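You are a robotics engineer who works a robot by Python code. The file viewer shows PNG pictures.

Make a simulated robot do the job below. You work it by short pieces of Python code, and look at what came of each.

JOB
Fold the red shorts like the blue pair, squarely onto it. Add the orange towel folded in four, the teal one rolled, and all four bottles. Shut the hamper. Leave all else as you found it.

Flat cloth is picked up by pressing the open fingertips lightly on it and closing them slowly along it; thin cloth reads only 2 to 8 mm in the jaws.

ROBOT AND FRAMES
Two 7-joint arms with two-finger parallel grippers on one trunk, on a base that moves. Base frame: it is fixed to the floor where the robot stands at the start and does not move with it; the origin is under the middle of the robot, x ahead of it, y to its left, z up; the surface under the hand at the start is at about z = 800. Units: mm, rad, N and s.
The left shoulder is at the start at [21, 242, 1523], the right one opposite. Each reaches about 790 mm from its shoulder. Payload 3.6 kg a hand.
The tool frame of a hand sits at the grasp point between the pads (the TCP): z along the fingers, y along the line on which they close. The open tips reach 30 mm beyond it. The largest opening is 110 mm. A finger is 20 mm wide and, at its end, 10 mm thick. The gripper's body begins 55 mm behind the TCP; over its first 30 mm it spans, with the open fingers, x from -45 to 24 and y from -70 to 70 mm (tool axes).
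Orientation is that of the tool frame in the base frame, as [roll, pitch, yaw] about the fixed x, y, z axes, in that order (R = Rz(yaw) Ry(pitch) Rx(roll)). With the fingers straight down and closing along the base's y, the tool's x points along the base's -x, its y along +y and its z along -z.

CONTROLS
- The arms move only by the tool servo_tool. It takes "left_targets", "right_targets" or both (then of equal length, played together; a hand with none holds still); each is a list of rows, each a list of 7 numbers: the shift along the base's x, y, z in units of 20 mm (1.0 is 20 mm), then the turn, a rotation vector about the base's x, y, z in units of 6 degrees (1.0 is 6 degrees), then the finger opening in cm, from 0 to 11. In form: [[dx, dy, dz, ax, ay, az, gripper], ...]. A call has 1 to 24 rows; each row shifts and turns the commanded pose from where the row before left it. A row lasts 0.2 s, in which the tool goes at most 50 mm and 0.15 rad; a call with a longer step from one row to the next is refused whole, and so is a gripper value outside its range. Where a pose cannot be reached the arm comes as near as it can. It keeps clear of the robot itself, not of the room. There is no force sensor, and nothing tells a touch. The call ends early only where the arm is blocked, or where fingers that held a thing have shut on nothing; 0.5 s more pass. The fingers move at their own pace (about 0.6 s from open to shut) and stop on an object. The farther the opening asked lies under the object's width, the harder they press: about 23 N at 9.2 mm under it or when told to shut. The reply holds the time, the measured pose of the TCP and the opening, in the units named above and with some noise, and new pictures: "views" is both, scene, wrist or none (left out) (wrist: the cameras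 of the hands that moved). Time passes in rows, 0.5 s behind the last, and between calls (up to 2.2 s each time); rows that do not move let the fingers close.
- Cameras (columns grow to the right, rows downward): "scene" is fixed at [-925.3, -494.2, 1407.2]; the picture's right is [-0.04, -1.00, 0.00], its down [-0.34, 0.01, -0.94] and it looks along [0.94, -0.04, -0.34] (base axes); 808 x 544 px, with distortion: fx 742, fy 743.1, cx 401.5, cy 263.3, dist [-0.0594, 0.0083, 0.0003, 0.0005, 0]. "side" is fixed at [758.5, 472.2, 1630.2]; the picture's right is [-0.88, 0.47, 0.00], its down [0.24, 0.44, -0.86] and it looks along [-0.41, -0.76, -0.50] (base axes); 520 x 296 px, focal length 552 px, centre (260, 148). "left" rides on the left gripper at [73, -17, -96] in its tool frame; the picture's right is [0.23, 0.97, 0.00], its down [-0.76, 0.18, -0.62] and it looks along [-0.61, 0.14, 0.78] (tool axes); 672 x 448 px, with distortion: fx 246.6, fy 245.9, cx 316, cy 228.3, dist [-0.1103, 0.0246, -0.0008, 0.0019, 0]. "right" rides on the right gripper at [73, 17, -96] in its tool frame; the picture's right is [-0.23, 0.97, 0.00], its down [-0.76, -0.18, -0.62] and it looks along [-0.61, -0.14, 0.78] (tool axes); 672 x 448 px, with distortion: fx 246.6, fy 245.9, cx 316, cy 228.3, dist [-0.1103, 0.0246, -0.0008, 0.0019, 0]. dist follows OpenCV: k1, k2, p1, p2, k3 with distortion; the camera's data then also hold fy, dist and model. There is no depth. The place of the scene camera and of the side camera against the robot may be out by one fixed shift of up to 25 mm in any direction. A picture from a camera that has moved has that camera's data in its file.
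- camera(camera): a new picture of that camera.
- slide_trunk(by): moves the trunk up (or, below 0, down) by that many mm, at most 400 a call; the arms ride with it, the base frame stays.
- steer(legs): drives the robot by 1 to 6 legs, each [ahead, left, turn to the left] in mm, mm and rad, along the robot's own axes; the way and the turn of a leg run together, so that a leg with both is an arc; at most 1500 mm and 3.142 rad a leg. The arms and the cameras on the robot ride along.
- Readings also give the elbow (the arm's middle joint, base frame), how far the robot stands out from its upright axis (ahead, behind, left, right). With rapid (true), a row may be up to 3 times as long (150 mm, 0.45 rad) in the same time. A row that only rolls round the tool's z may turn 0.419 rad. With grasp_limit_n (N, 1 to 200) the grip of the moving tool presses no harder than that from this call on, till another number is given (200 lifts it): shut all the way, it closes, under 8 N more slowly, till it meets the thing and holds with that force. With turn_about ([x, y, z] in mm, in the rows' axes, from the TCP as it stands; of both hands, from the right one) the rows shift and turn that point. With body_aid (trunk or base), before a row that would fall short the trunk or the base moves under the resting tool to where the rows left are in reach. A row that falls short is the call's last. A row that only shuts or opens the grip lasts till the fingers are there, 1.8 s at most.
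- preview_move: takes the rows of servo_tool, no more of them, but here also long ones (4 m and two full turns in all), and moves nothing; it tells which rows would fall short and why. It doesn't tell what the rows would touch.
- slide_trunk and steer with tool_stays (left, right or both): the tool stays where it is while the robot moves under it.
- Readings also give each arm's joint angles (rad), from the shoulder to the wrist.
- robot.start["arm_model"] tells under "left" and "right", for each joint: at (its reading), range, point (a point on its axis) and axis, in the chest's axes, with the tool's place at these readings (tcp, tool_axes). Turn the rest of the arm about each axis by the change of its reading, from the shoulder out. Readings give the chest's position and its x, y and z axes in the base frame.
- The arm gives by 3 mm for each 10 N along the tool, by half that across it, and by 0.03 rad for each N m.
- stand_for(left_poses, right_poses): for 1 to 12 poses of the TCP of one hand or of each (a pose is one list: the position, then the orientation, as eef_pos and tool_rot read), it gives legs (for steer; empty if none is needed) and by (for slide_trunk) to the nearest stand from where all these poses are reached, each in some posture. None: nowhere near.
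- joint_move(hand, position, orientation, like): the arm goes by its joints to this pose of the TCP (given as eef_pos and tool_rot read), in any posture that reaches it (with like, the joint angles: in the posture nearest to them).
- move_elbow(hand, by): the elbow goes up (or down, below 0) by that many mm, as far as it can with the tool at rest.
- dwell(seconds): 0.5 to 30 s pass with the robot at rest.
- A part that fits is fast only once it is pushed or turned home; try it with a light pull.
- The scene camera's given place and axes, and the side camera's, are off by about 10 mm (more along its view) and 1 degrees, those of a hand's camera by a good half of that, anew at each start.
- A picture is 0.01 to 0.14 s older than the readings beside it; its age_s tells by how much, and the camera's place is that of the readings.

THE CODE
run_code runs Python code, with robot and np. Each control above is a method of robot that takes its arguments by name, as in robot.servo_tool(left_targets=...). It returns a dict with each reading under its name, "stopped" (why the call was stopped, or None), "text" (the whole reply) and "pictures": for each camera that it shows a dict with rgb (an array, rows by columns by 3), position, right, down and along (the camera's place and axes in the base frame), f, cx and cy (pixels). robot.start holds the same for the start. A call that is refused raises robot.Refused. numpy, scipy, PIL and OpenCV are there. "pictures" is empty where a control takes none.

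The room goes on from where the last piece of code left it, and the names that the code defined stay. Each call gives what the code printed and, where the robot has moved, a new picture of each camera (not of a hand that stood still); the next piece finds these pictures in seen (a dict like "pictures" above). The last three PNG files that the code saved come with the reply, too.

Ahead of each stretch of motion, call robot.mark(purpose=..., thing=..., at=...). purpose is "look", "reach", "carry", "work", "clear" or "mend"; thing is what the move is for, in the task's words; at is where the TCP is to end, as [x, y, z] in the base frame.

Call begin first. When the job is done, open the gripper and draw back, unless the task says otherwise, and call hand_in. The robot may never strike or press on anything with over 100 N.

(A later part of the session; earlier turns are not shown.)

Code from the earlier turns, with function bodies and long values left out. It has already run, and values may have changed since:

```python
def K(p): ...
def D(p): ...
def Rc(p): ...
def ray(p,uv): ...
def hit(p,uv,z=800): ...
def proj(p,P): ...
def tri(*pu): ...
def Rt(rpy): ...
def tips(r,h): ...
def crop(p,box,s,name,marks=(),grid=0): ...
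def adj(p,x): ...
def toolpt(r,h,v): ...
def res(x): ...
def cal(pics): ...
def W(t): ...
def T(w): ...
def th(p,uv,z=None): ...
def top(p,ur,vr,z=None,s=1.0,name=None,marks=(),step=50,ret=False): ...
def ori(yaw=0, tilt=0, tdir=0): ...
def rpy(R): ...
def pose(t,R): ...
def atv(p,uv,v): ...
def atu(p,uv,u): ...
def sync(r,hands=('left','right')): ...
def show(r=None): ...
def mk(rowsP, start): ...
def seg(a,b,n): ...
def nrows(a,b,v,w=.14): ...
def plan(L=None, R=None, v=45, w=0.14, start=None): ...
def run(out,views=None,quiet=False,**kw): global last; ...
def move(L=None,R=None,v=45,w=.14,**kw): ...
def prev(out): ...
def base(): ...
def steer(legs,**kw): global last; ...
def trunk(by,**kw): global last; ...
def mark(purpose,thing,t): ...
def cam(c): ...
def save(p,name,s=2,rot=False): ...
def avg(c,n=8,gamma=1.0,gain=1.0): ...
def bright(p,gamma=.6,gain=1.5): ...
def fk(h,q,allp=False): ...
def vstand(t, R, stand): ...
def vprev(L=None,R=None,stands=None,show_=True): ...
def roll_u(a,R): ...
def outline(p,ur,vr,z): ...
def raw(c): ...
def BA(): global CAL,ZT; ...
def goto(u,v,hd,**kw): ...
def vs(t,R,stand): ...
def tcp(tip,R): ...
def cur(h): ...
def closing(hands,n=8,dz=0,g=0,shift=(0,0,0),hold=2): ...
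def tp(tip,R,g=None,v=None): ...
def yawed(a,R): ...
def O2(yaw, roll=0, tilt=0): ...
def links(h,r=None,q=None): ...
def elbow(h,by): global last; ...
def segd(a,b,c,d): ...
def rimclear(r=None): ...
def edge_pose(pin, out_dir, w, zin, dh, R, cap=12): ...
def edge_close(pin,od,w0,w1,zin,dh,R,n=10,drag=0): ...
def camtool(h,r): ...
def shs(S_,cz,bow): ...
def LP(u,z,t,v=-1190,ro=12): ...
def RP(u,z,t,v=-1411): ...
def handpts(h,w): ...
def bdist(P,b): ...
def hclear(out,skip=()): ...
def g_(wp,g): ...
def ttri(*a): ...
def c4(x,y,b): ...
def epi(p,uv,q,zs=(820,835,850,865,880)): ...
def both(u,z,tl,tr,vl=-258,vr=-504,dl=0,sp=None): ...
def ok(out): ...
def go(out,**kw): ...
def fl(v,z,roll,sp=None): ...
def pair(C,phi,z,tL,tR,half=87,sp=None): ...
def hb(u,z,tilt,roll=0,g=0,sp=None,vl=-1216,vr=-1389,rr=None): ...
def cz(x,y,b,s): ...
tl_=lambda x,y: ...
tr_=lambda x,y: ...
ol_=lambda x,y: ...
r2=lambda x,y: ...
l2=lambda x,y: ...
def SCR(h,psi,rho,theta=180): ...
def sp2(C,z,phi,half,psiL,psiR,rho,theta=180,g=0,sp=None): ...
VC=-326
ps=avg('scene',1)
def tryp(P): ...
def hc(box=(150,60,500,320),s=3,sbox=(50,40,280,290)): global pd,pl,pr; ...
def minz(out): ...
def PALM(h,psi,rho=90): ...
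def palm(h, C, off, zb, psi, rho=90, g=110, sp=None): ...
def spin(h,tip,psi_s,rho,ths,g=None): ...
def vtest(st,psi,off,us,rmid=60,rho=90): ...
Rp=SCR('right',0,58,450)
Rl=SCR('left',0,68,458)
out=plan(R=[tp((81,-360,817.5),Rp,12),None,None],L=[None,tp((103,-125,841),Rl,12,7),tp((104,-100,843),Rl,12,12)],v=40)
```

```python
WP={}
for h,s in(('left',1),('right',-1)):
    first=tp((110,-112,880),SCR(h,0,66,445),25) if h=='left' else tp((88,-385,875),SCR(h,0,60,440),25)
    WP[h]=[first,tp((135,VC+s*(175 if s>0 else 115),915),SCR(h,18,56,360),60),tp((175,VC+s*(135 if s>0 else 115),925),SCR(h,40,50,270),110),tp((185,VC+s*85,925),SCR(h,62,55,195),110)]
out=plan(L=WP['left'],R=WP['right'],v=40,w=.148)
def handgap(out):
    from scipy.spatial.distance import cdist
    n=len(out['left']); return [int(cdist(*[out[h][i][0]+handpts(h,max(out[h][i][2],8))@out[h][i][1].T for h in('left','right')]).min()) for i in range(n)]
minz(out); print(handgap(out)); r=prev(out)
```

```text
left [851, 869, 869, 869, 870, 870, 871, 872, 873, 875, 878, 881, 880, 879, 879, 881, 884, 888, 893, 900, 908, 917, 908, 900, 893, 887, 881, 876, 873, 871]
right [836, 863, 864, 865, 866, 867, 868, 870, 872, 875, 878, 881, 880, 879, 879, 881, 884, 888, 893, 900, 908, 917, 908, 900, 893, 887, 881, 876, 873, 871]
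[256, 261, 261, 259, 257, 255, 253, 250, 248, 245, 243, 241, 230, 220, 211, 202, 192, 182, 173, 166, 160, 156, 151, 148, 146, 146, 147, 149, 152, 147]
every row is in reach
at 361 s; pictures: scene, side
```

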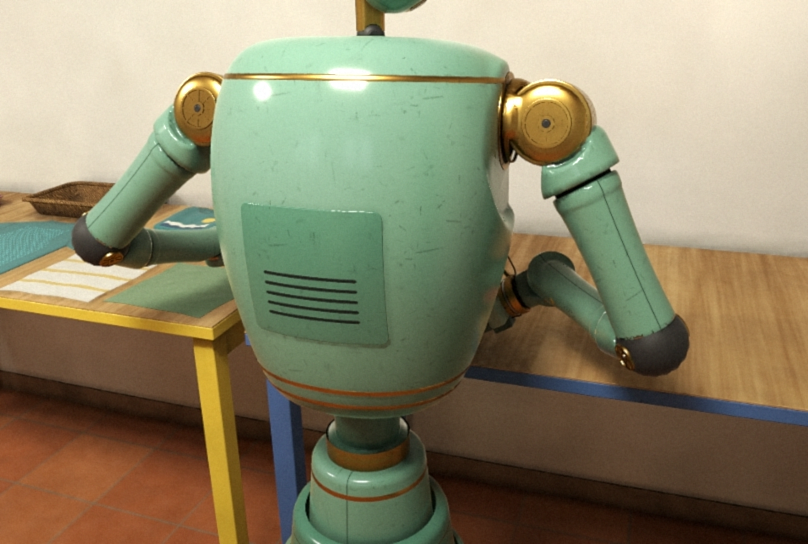

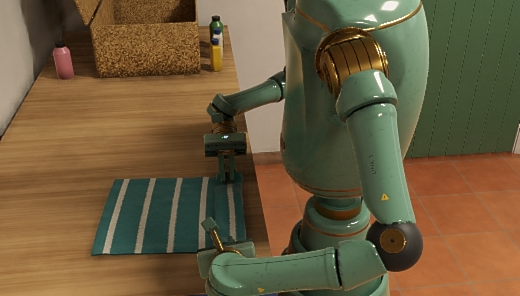

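```python
mark('reach','teal towel',(121,-272,925))
r=go(out)
r=goto(-268,-270,-3.0); show()
pl=avg('left',2); pr=avg('right',2); pd=avg('side',2)
top(bright(pl,.7,1.1),(0,420),(-460,-80),z=801,s=2,name='l.png'); top(bright(pr,.7,1.1),(0,420),(-460,-80),z=801,s=2,name='r.png')
```

```text
left T [ 163.9 -232.   943.4] err [ 0.6 -2.5  1.2] z [ 0.72 -0.39 -0.57] y [ 0.61 -0.03  0.79] grip 110.0 elb [-162.   31.  940.] q [-0.03  0.43 -0.6   2.46  0.39 -1.36 -0.61]
right T [ 162.7 -421.8  942.3] err [-0.6  0.7  0.1] z [ 0.72  0.38 -0.57] y [-0.61 -0.03 -0.79] grip 109.6 elb [-110. -737.  969.] q [ 0.14  0.64 -0.81  2.47  0.33 -1.36 -0.29]
base [-200.98 -325.96] 0.2 chest [-161.54 -325.85 1232.8 ] t 368.2 stopped None
left T [ 101.1 -195.4  943.1] err [0. 0. 0.] z [ 0.7  -0.43 -0.57] y [ 0.61 -0.06  0.79] grip 110.0 elb [-209.   84.  940.] q [-0.03  0.43 -0.6   2.46  0.39 -1.36 -0.61]
right T [  89.3 -386.   942.6] err [0. 0. 0.] z [ 0.74  0.35 -0.58] y [-0.61 -0.   -0.79] grip 109.6 elb [-200. -687.  970.] q [ 0.14  0.65 -0.81  2.47  0.33 -1.36 -0.29]
base [-269.27 -271.52] -2.7 chest [-228.7  -271.83 1232.7 ] t 369.9 stopped None
left T [ 101.1 -195.4  943.1] err [0. 0. 0.] z [ 0.7  -0.43 -0.57] y [ 0.61 -0.06  0.79] grip 110.0 elb [-209.   84.  940.] q [-0.03  0.43 -0.6   2.46  0.39 -1.36 -0.61]
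right T [  89.3 -386.   942.6] err [0. 0. 0.] z [ 0.74  0.35 -0.58] y [-0.61 -0.   -0.79] grip 109.6 elb [-200. -687.  970.] q [ 0.14  0.65 -0.81  2.47  0.33 -1.36 -0.29]
base [-269.27 -271.52] -2.7 chest [-228.7  -271.83 1232.7 ] t 369.9 stopped None
at 370 s; pictures: scene, right, left, side, l.png, r.png
```

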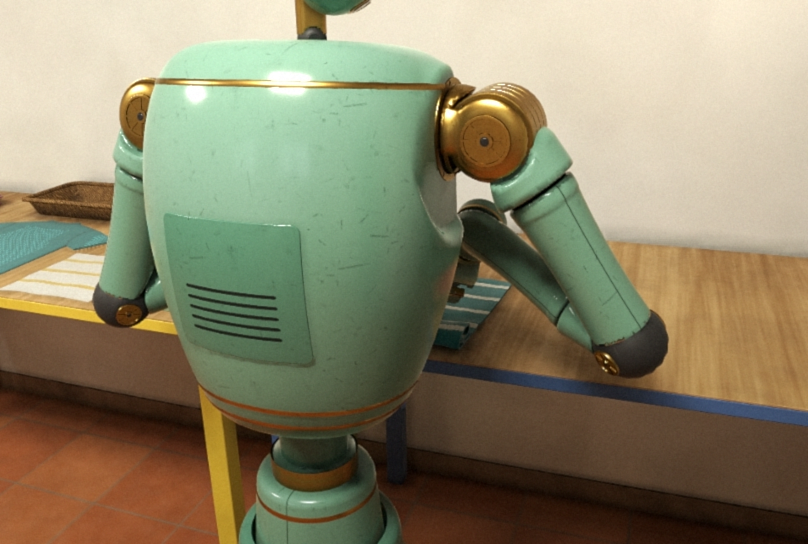

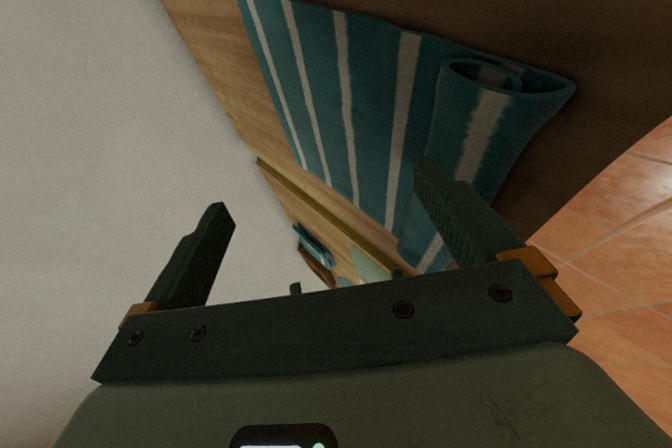

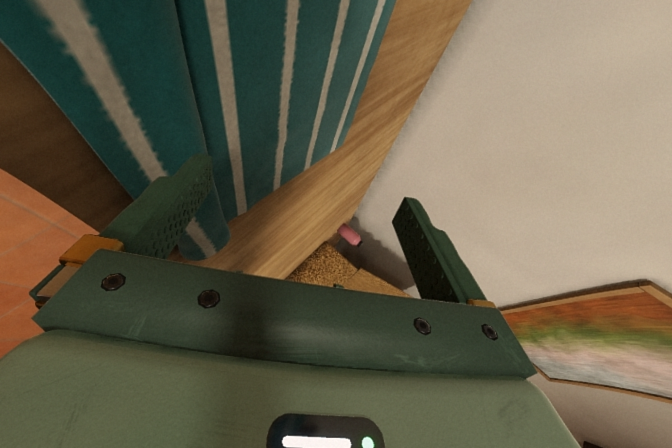

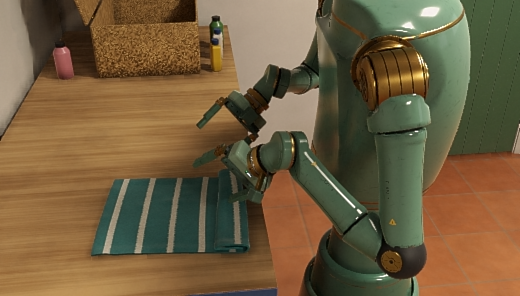

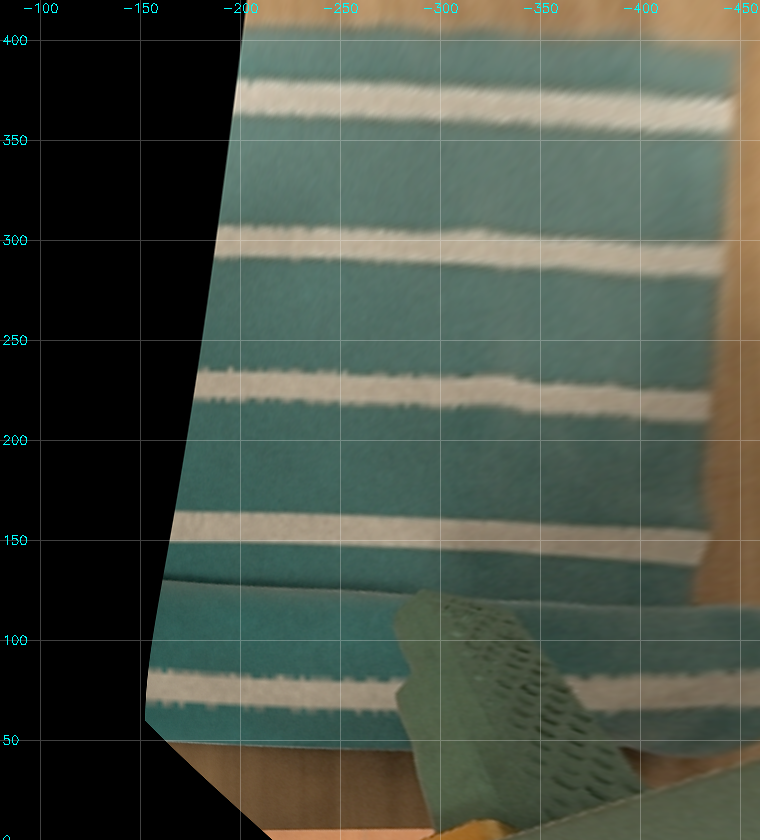

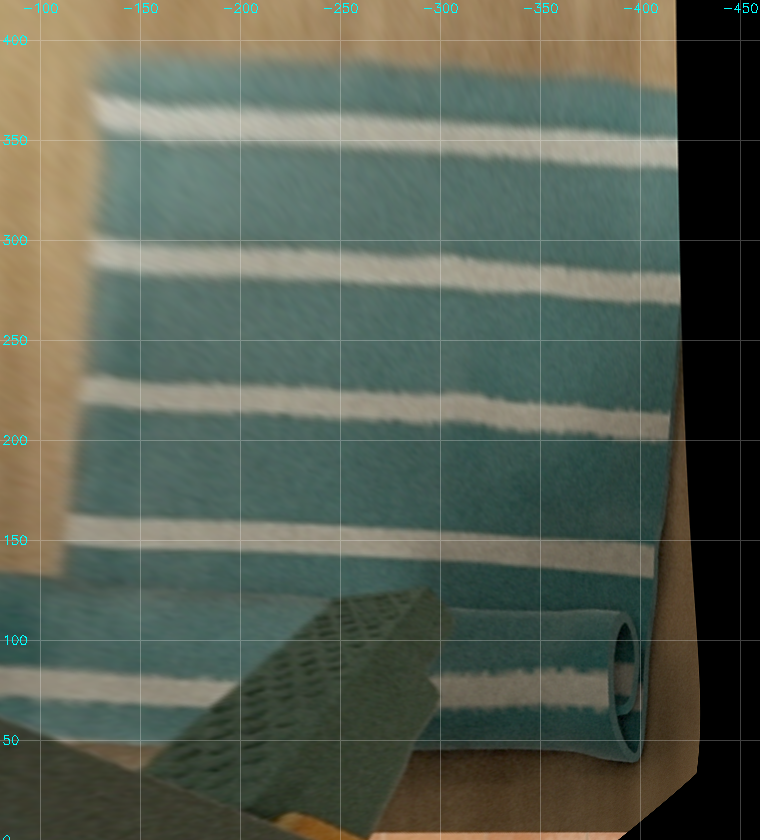

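```python
crop(bright(pr,.5,1.3),(420,30,600,150),6,'r.png',grid=20); crop(bright(pl,.5,1.3),(150,180,270,280),8,'l.png',grid=20); crop(bright(pd,.6,1.2),(195,160,265,262),9,'d.png',grid=10)
```

```text
at 370 s; pictures: r.png, l.png, d.png
```

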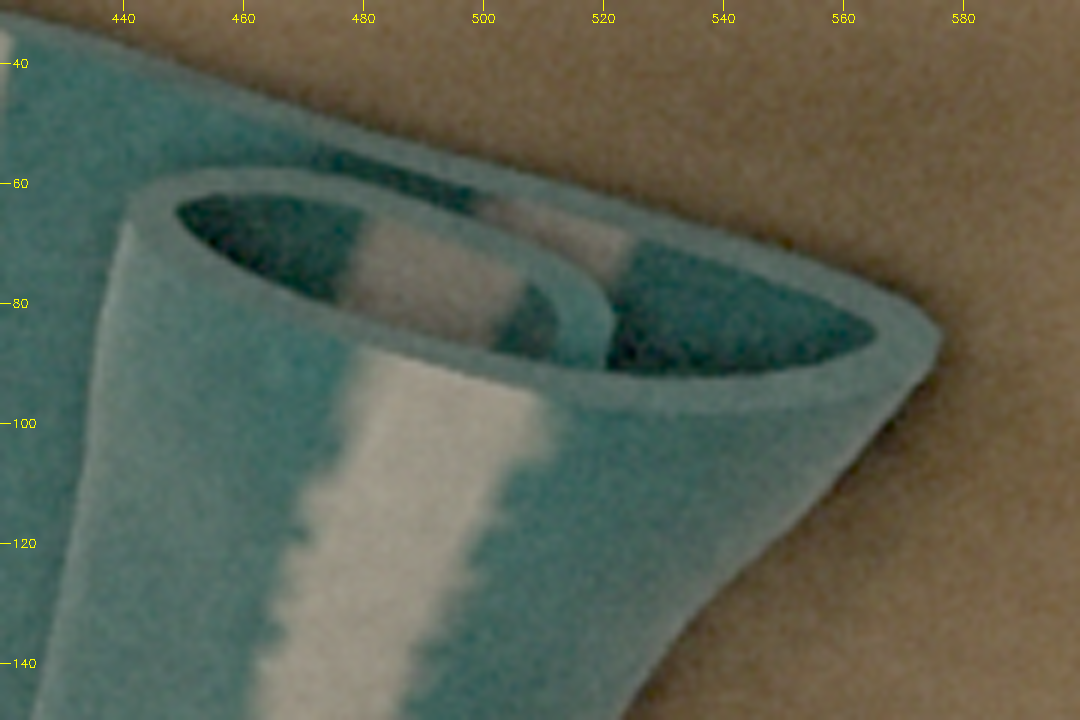

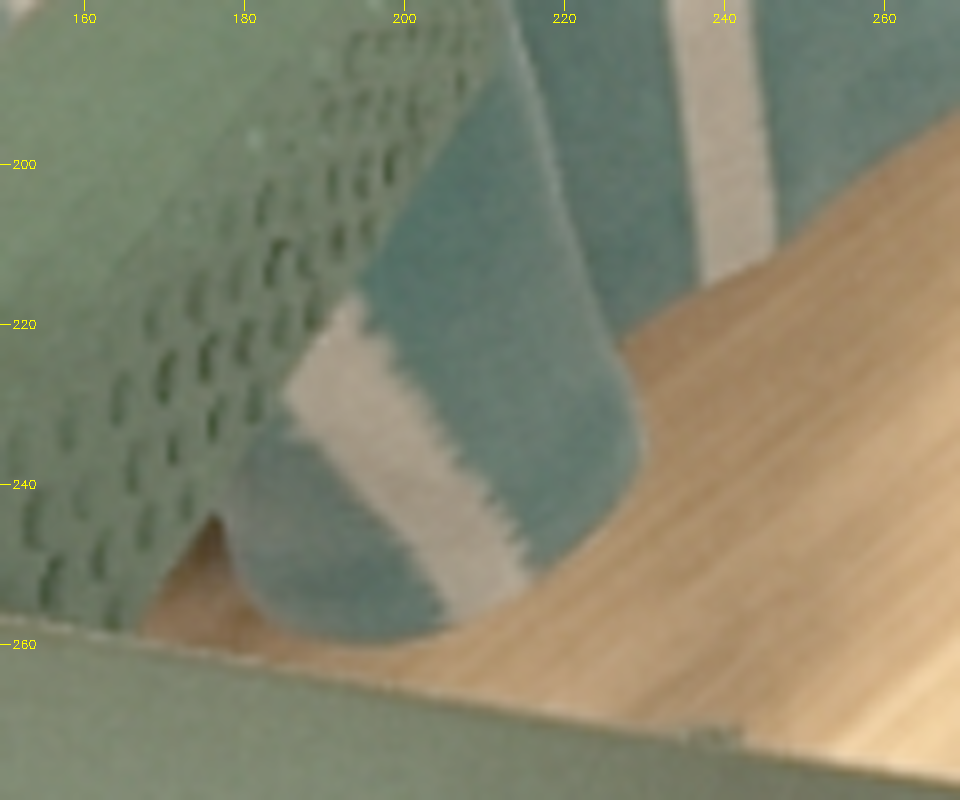

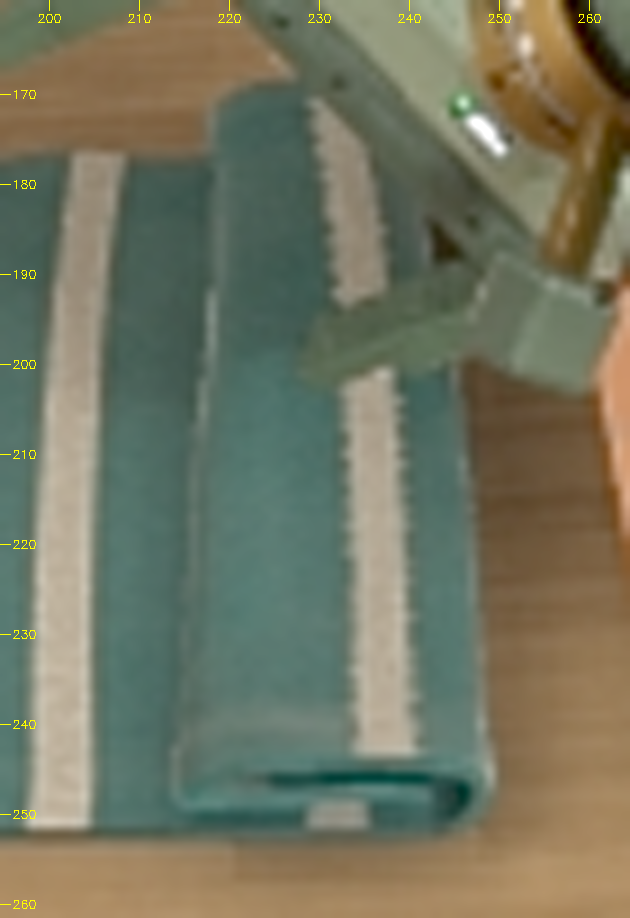

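```python
print('right end top',ttri((pr,(494,91)),(pl,(210.5,255))))
print('left end top',atv(pd,(237,243.5),-118), 'bottom',atv(pd,(232,252),-118), th(pd,(232,252),798))
# height along the stripe: match stripe lines from the left/right/side cameras
for z in (812,818,824,830):
    print(z,'L',th(pl,(150,170),z)[0],th(pl,(112,105),z)[0],'R',th(pr,(470,160),z)[0],th(pr,(432,255),z)[0],'S',th(pd,(236,210),z)[0],th(pd,(237,235),z)[0])
```

```text
right end top (array([  68.1, -404.7,  834.7]), [1.1, 1.1])
left end top [[  72.91 -118.    818.2 ]] bottom [[  84.41 -118.    795.12]] [[  84.55 -114.71  798.  ]]
812 L [  68.86 -254.98  812.  ] [  70.73 -196.44  812.  ] R [  71.88 -334.97  812.  ] [  70.27 -156.46  812.  ] S [  66.01 -246.94  812.  ] [  70.39 -154.23  812.  ]
818 L [  68.26 -248.93  818.  ] [  70.06 -192.59  818.  ] R [  70.27 -340.87  818.  ] [  68.73 -169.35  818.  ] S [  66.45 -238.95  818.  ] [  70.8  -146.95  818.  ]
824 L [  67.66 -242.87  824.  ] [  69.39 -188.74  824.  ] R [  68.67 -346.77  824.  ] [  67.18 -182.24  824.  ] S [  66.88 -230.97  824.  ] [  71.2  -139.66  824.  ]
830 L [  67.06 -236.82  830.  ] [  68.72 -184.88  830.  ] R [  67.06 -352.67  830.  ] [  65.64 -195.12  830.  ] S [  67.32 -222.99  830.  ] [  71.61 -132.37  830.  ]
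at 370 s; pictures: none, as the robot has not moved
```

```python
HD=-3.0
def CC(u): return (u,-262+np.tan(np.radians(HD))*(u-84))
def pp(u,zb,psi,off,rho=90,sp=None,dl=0,dz=0):
    a=palm('left',CC(u+dl),off,zb+1.5+dz,psi,rho,sp=sp); b=palm('right',CC(u-dl),off,zb-dz,psi,rho,sp=sp); return a,b
def pl2(P,**k): return plan(L=[a for a,b in P],R=[b for a,b in P],**k)
P=[pp(95,858,28,55,75),pp(92,842,28,52,90),pp(92,820,28,52,90,sp=11),pp(162,823,28,52,90,sp=14)]
out=pl2(P,v=35); minz(out); print(handgap(out)); r=prev(out)
```

```text
left [867, 864, 861, 859, 848, 837, 826, 815, 815, 816, 816, 817, 817, 818]
right [867, 863, 860, 857, 846, 835, 824, 813, 814, 814, 815, 815, 816, 816]
[123, 102, 81, 60, 73, 86, 86, 86, 86, 86, 86, 86, 86, 86]
every row is in reach
at 370 s; pictures: scene, side
```

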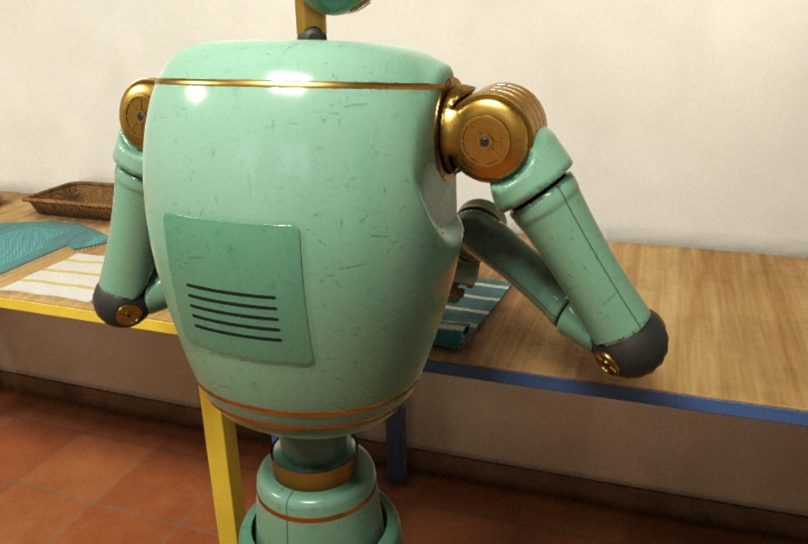

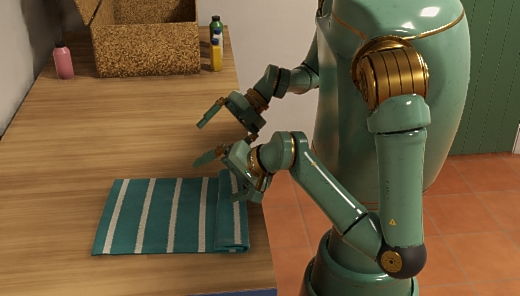

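```python
out=pl2([pp(95,858,28,58,75),pp(92,842,28,52,90),pp(92,821,28,52,90,sp=11)],v=35)
mark('work','teal towel',(92,-262,886))
r=go(out)
def look2(box=(0,0,672,448),s=1.6,sbox=(70,120,300,290),ss=4):
    global pl,pr,pd,ps
    pl=avg('left',2); pr=avg('right',2); pd=avg('side',2); ps=avg('scene',2)
    a=bright(pl,.6,1.2)['rgb'] if isinstance(bright(pl,.6,1.2),dict) else bright(pl,.6,1.2)
    b=bright(pr,.55,1.3)['rgb'] if isinstance(bright(pr,.55,1.3),dict) else bright(pr,.55,1.3)
    crop(np.hstack([a[:330,:336],b[:330,336:]]),(0,0,672,330),2,'h.png')
    crop(bright(pd,.7,1.1),sbox,ss,'d.png',grid=20); crop(bright(ps,.7,1.1),(410,260,560,380),6,'s.png',grid=20)
look2()
```

```text
left T [  68.1 -195.1  887.2] err [-0.9 -0.1 -0.3] z [ 0.86 -0.51  0.  ] y [-0.  0.  1.] grip 110.0 elb [-354.    9.  962.] q [-0.51  0.13 -0.3   2.04 -0.92  0.26 -0.86]
right T [  61.8 -326.3  886.5] err [-0.3  0.7  0.5] z [ 0.91  0.42 -0.  ] y [-0.    0.01 -1.  ] grip 109.6 elb [-270. -640.  948.] q [-0.1   0.5  -0.96  1.99 -1.49 -0.65  0.39]
base [-269.31 -271.42] -2.7 chest [-229.22 -271.6  1232.7 ] t 372.0 stopped None
at 372 s; pictures: scene, right, left, side, h.png, d.png, s.png
```

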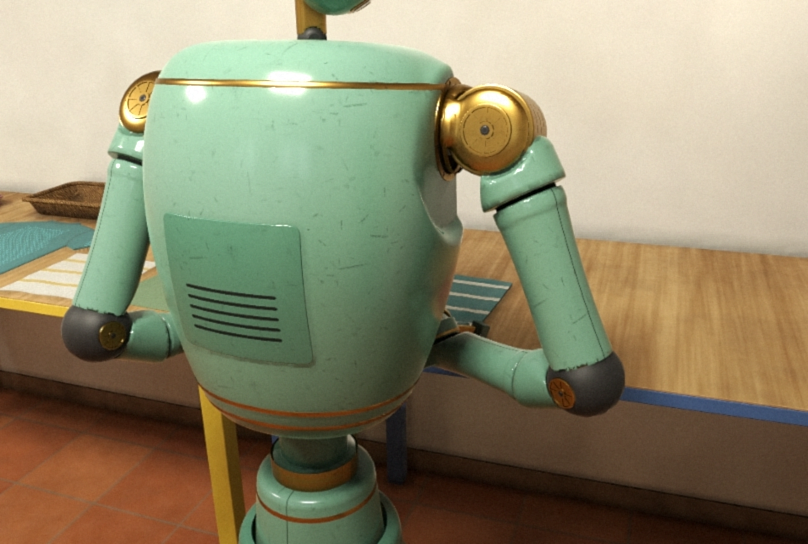

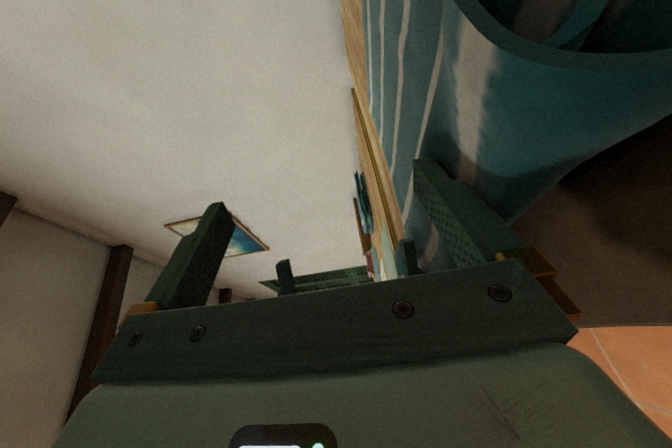

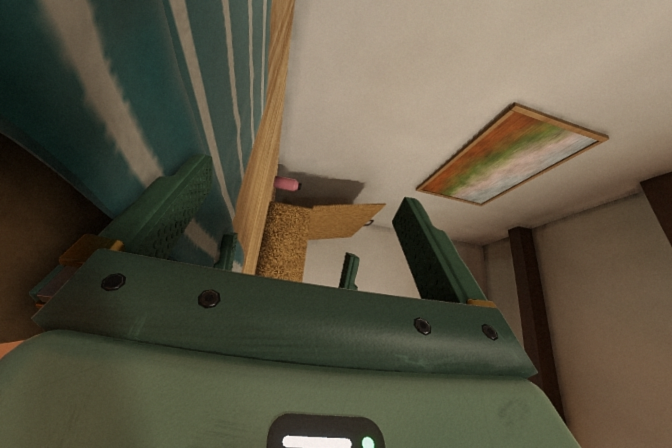

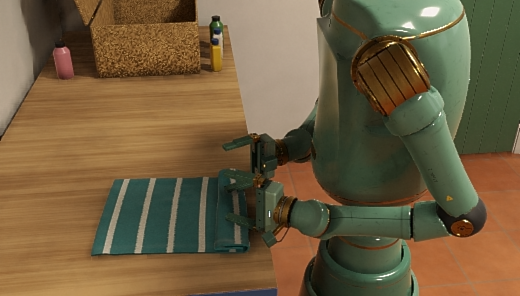

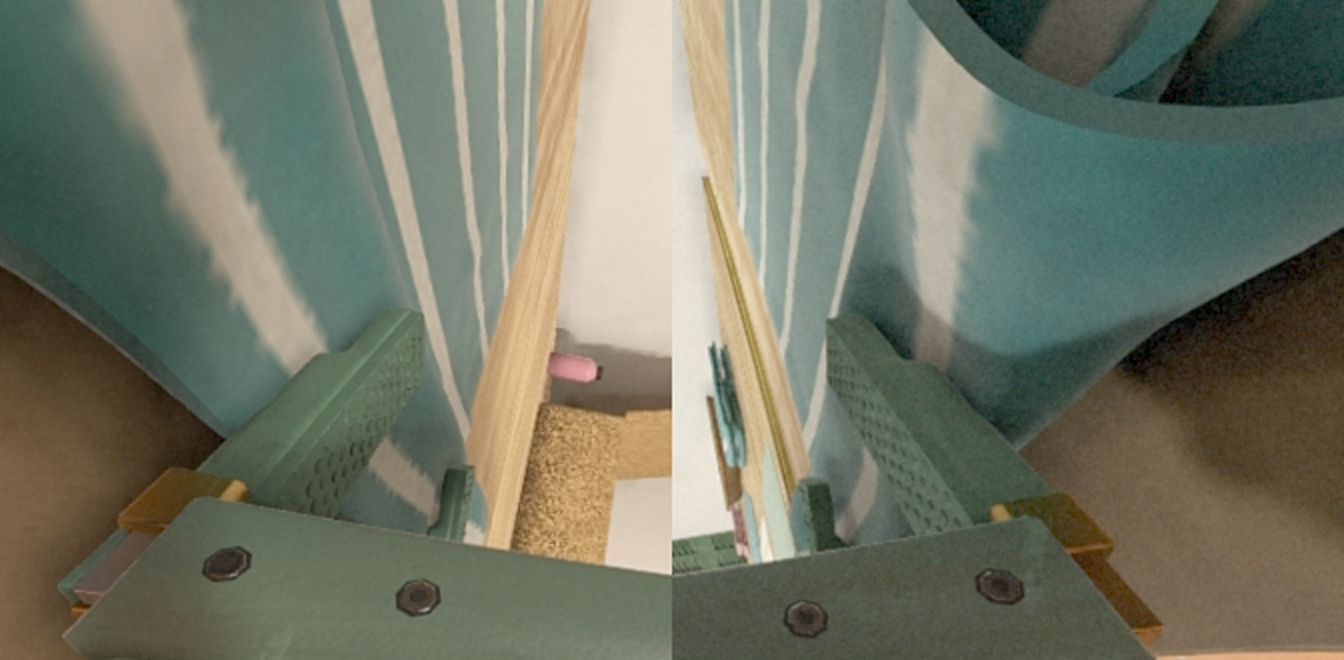

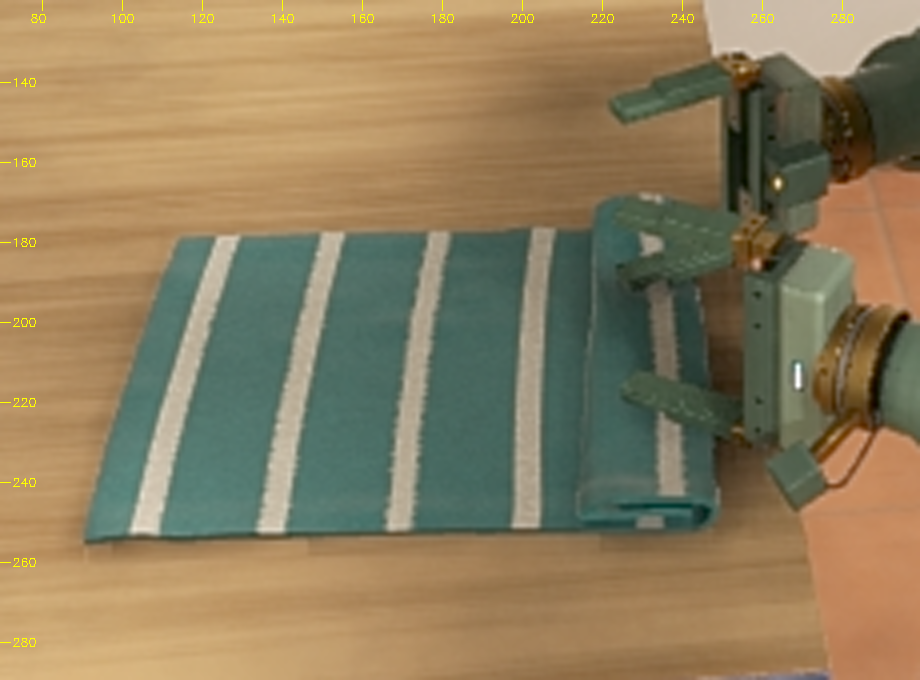

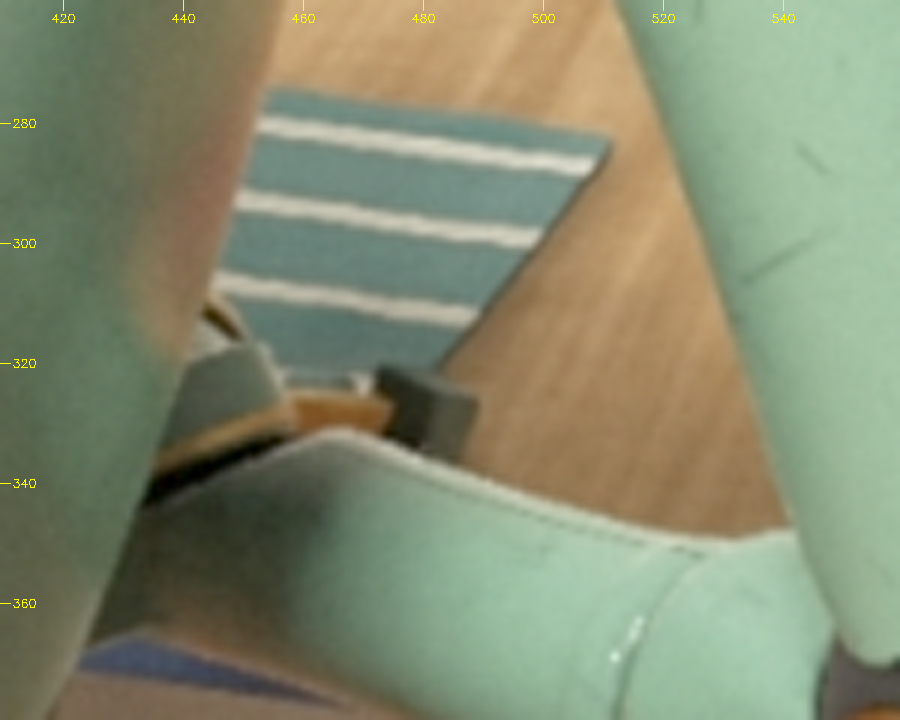

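```python
out=pl2([pp(94,819.5,28,52,90,dz=-1.5),pp(165,822,28,52,90,sp=14,dz=-1)],v=35)
mark('work','teal towel',(140,-266,887))
r=go(out); look2()
```

```text
left T [ 141.9 -199.1  888.1] err [-0.2 -0.2  0.6] z [ 0.86 -0.52 -0.  ] y [0. 0. 1.] grip 110.0 elb [-277.   28.  933.] q [-0.24  0.21 -0.38  1.92 -0.86  0.1  -0.71]
right T [ 134.9 -330.4  888.2] err [-0.2  0.5  0.2] z [ 0.91  0.42 -0.  ] y [-0.  0. -1.] grip 109.6 elb [-223. -627.  938.] q [ 0.06  0.44 -0.9   1.88 -1.36 -0.53  0.31]
base [-269.27 -271.52] -2.7 chest [-229.35 -271.54 1232.7 ] t 374.0 stopped None
at 374 s; pictures: scene, right, left, side, h.png, d.png, s.png
```

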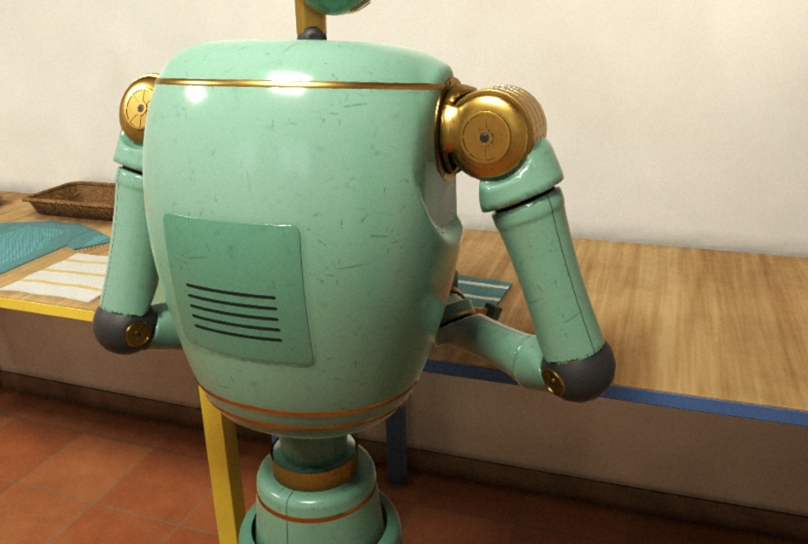

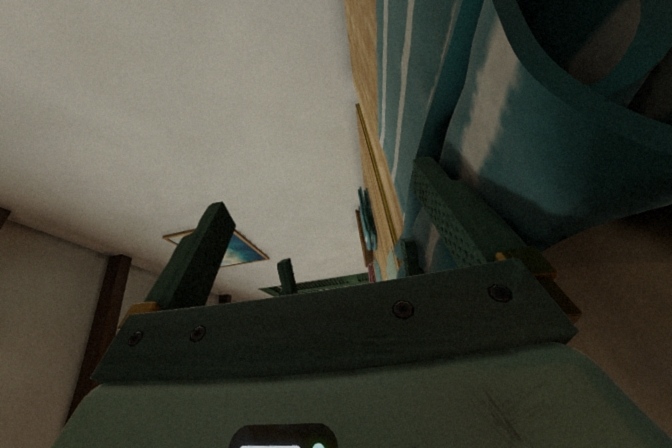

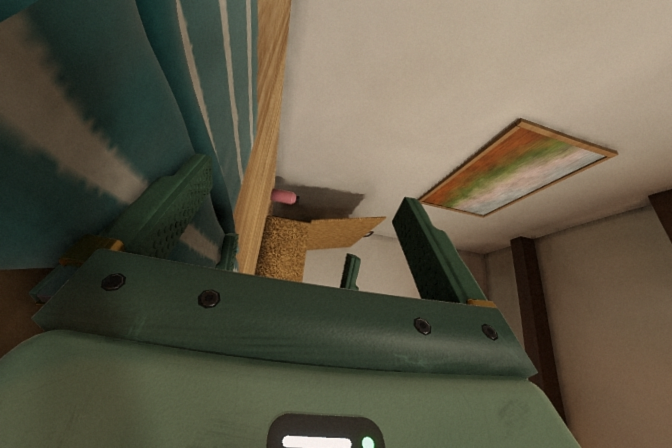

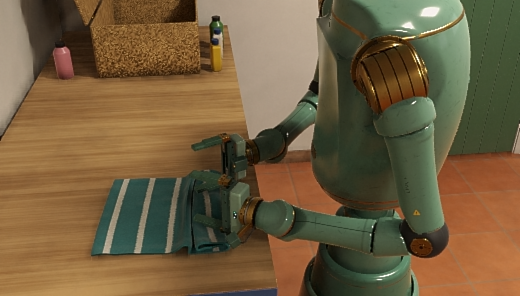

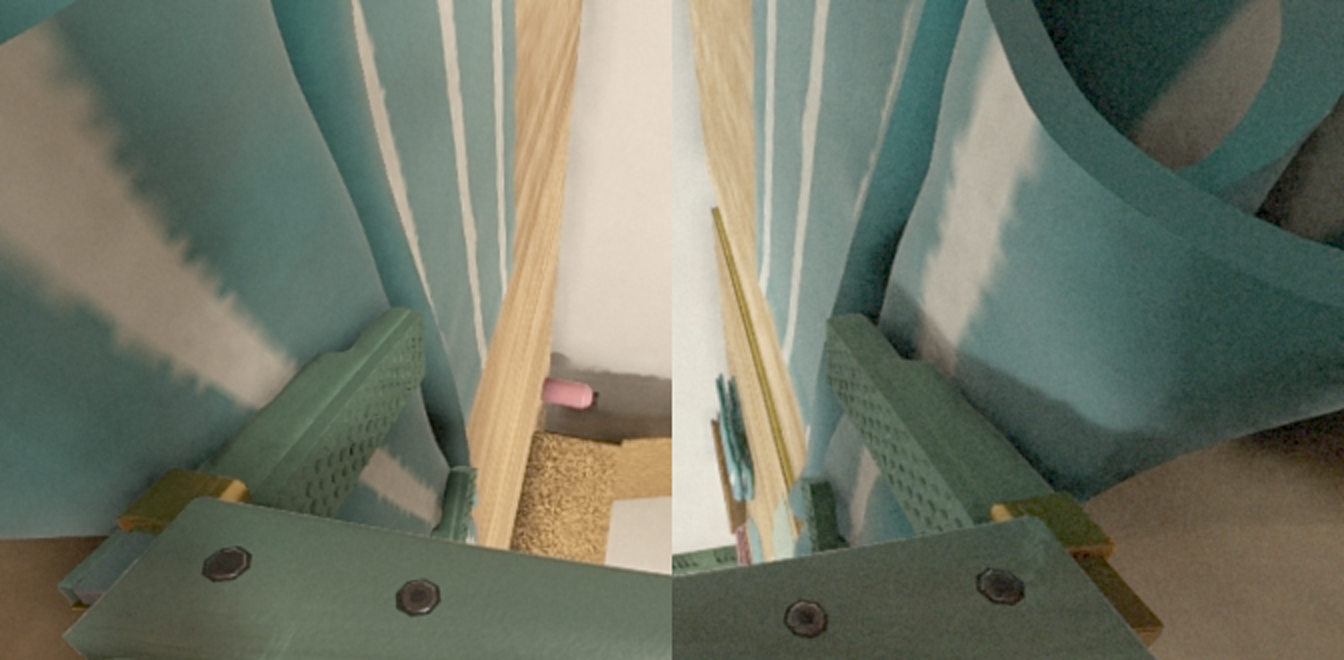

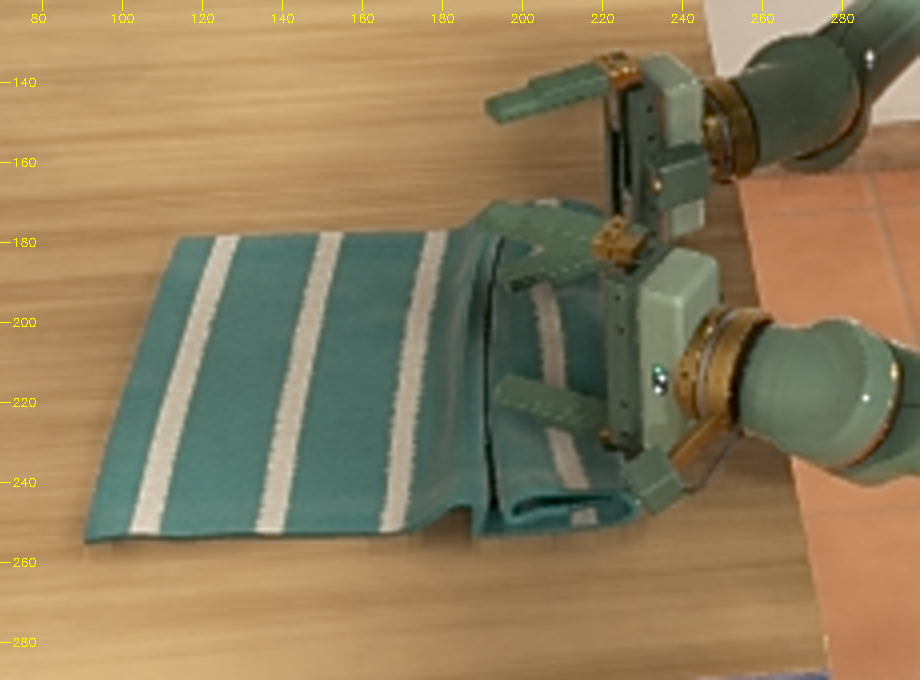

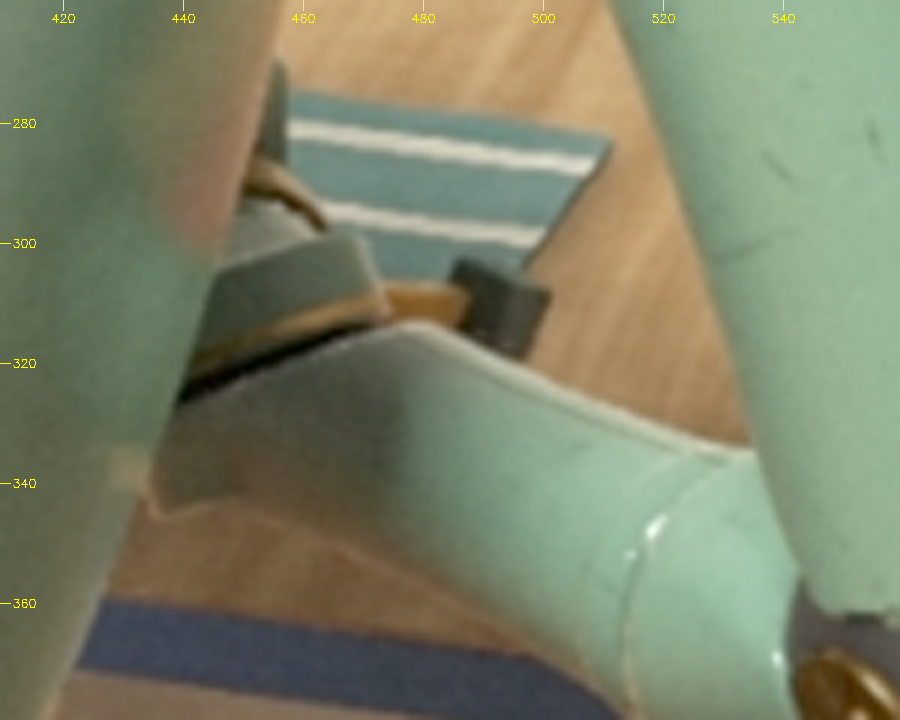

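```python
print([ (j['at'],j['range']) for j in robot.start['arm_model']['left']['joints']] if 'joints' in robot.start['arm_model']['left'] else robot.start['arm_model']['left'])
print('stripe5 L',th(pd,(215.5,250),800),'stripe6 L',atv(pd,(213,241),-120),'rear',atv(pd,(229,247),-118),'front',atv(pd,(196,247),-118),'ridge',atv(pd,(187,245),-120))
```

```text
{'at': [0.18221, -0.06859, -0.84439, 1.63502, 0.91176, -2.26212, 1.68075], 'range': [[-1.15192, 2.96706], [-0.40143, 2.56563], [-2.56563, 2.56563], [0.03491, 2.51327], [-2.86234, 2.86234], [-2.86234, 2.86234], [-3.00197, 3.00197]], 'point': [[19.6, 174.0, 0.2], [19.6, 242.1, 0.2], [36.6, 235.6, -91.6], [94.9, 198.9, -300.9], [159.5, 127.3, -307.6], [283.1, -17.6, -261.9], [283.2, -17.9, -316.9]], 'axis': [[0.0, -1.0, 0.0002], [0.9834, 0.0, 0.1814], [-0.181, 0.0687, 0.9811], [-0.7434, -0.6627, -0.0907], [-0.631, 0.7398, -0.2336], [-0.8617, 0.0984, 0.4978], [-0.0021, 0.0061, 1.0]], 'slides': [False, False, False, False, False, False, False], 'tcp': [283.5, -18.7, -451.9], 'tool_axes': [[-1.0, 0.0003, -0.0021], [0.0003, 1.0, -0.0061], [0.0021, -0.0061, -1.0]]}
stripe5 L [[ 120.21 -122.9   800.  ]] stripe6 L [[ 124.56 -120.    828.27]] rear [[  90.58 -118.    809.96]] front [[ 161.85 -118.    816.62]] ridge [[ 180.83 -120.    822.29]]
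at 374 s; pictures: none, as the robot has not moved
```

```python
show()
out=pl2([pp(112,821,28,52,90,sp=14,dz=-1),pp(108,850,28,58,80,sp=15)],v=35); minz(out); r=prev(out)
```

```text
left T [ 141.9 -199.1  888.1] err [-0.2 -0.2  0.6] z [ 0.86 -0.52 -0.  ] y [0. 0. 1.] grip 110.0 elb [-277.   28.  933.] q [-0.24  0.21 -0.38  1.92 -0.86  0.1  -0.71]
right T [ 134.9 -330.4  888.2] err [-0.2  0.5  0.2] z [ 0.91  0.42 -0.  ] y [-0.  0. -1.] grip 109.6 elb [-223. -627.  938.] q [ 0.06  0.44 -0.9   1.88 -1.36 -0.53  0.31]
base [-269.27 -271.52] -2.7 chest [-229.35 -271.54 1232.7 ] t 374.0 stopped None
left [816, 815, 815, 815, 826, 838, 849]
right [816, 816, 816, 815, 826, 837, 848]
every row is in reach
at 374 s; pictures: scene, side
```

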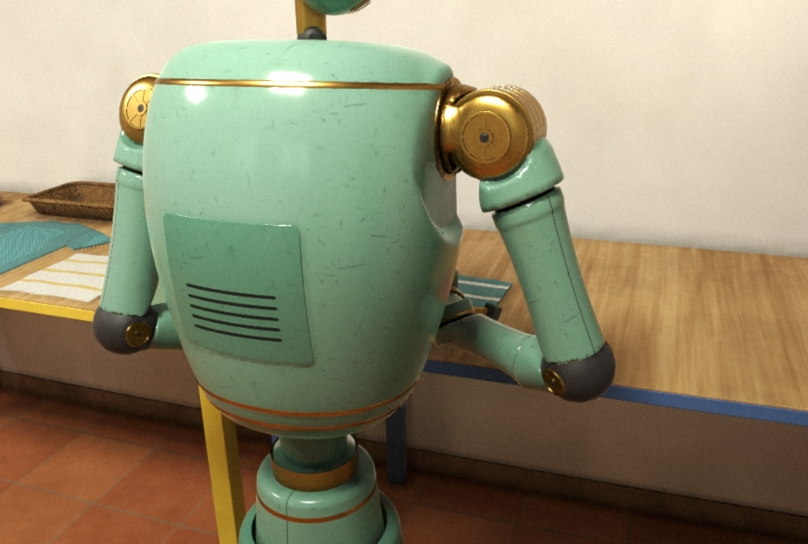

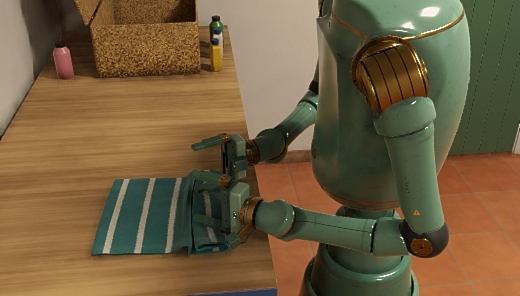

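```python
out=pl2([pp(115,821.5,28,52,90,sp=13,dz=-1)],v=35)
mark('mend','teal towel',(90,-264,887))
r=go(out); look2()
```

```text
left T [  91.9 -196.9  887.2] err [-0.1 -0.6  0.2] z [ 0.86 -0.52 -0.  ] y [0. 0. 1.] grip 110.0 elb [-330.   16.  950.] q [-0.42  0.16 -0.33  2.01 -0.9   0.2  -0.81]
right T [  84.7 -328.   887.8] err [-0.4  0.2  0.3] z [ 0.91  0.42 -0.  ] y [-0.  0. -1.] grip 109.6 elb [-258. -635.  944.] q [-0.06  0.48 -0.93  1.96 -1.45 -0.6   0.35]
base [-269.27 -271.52] -2.7 chest [-228.94 -271.49 1232.7 ] t 375.4 stopped None
at 375 s; pictures: scene, right, left, side, h.png, d.png, s.png
```

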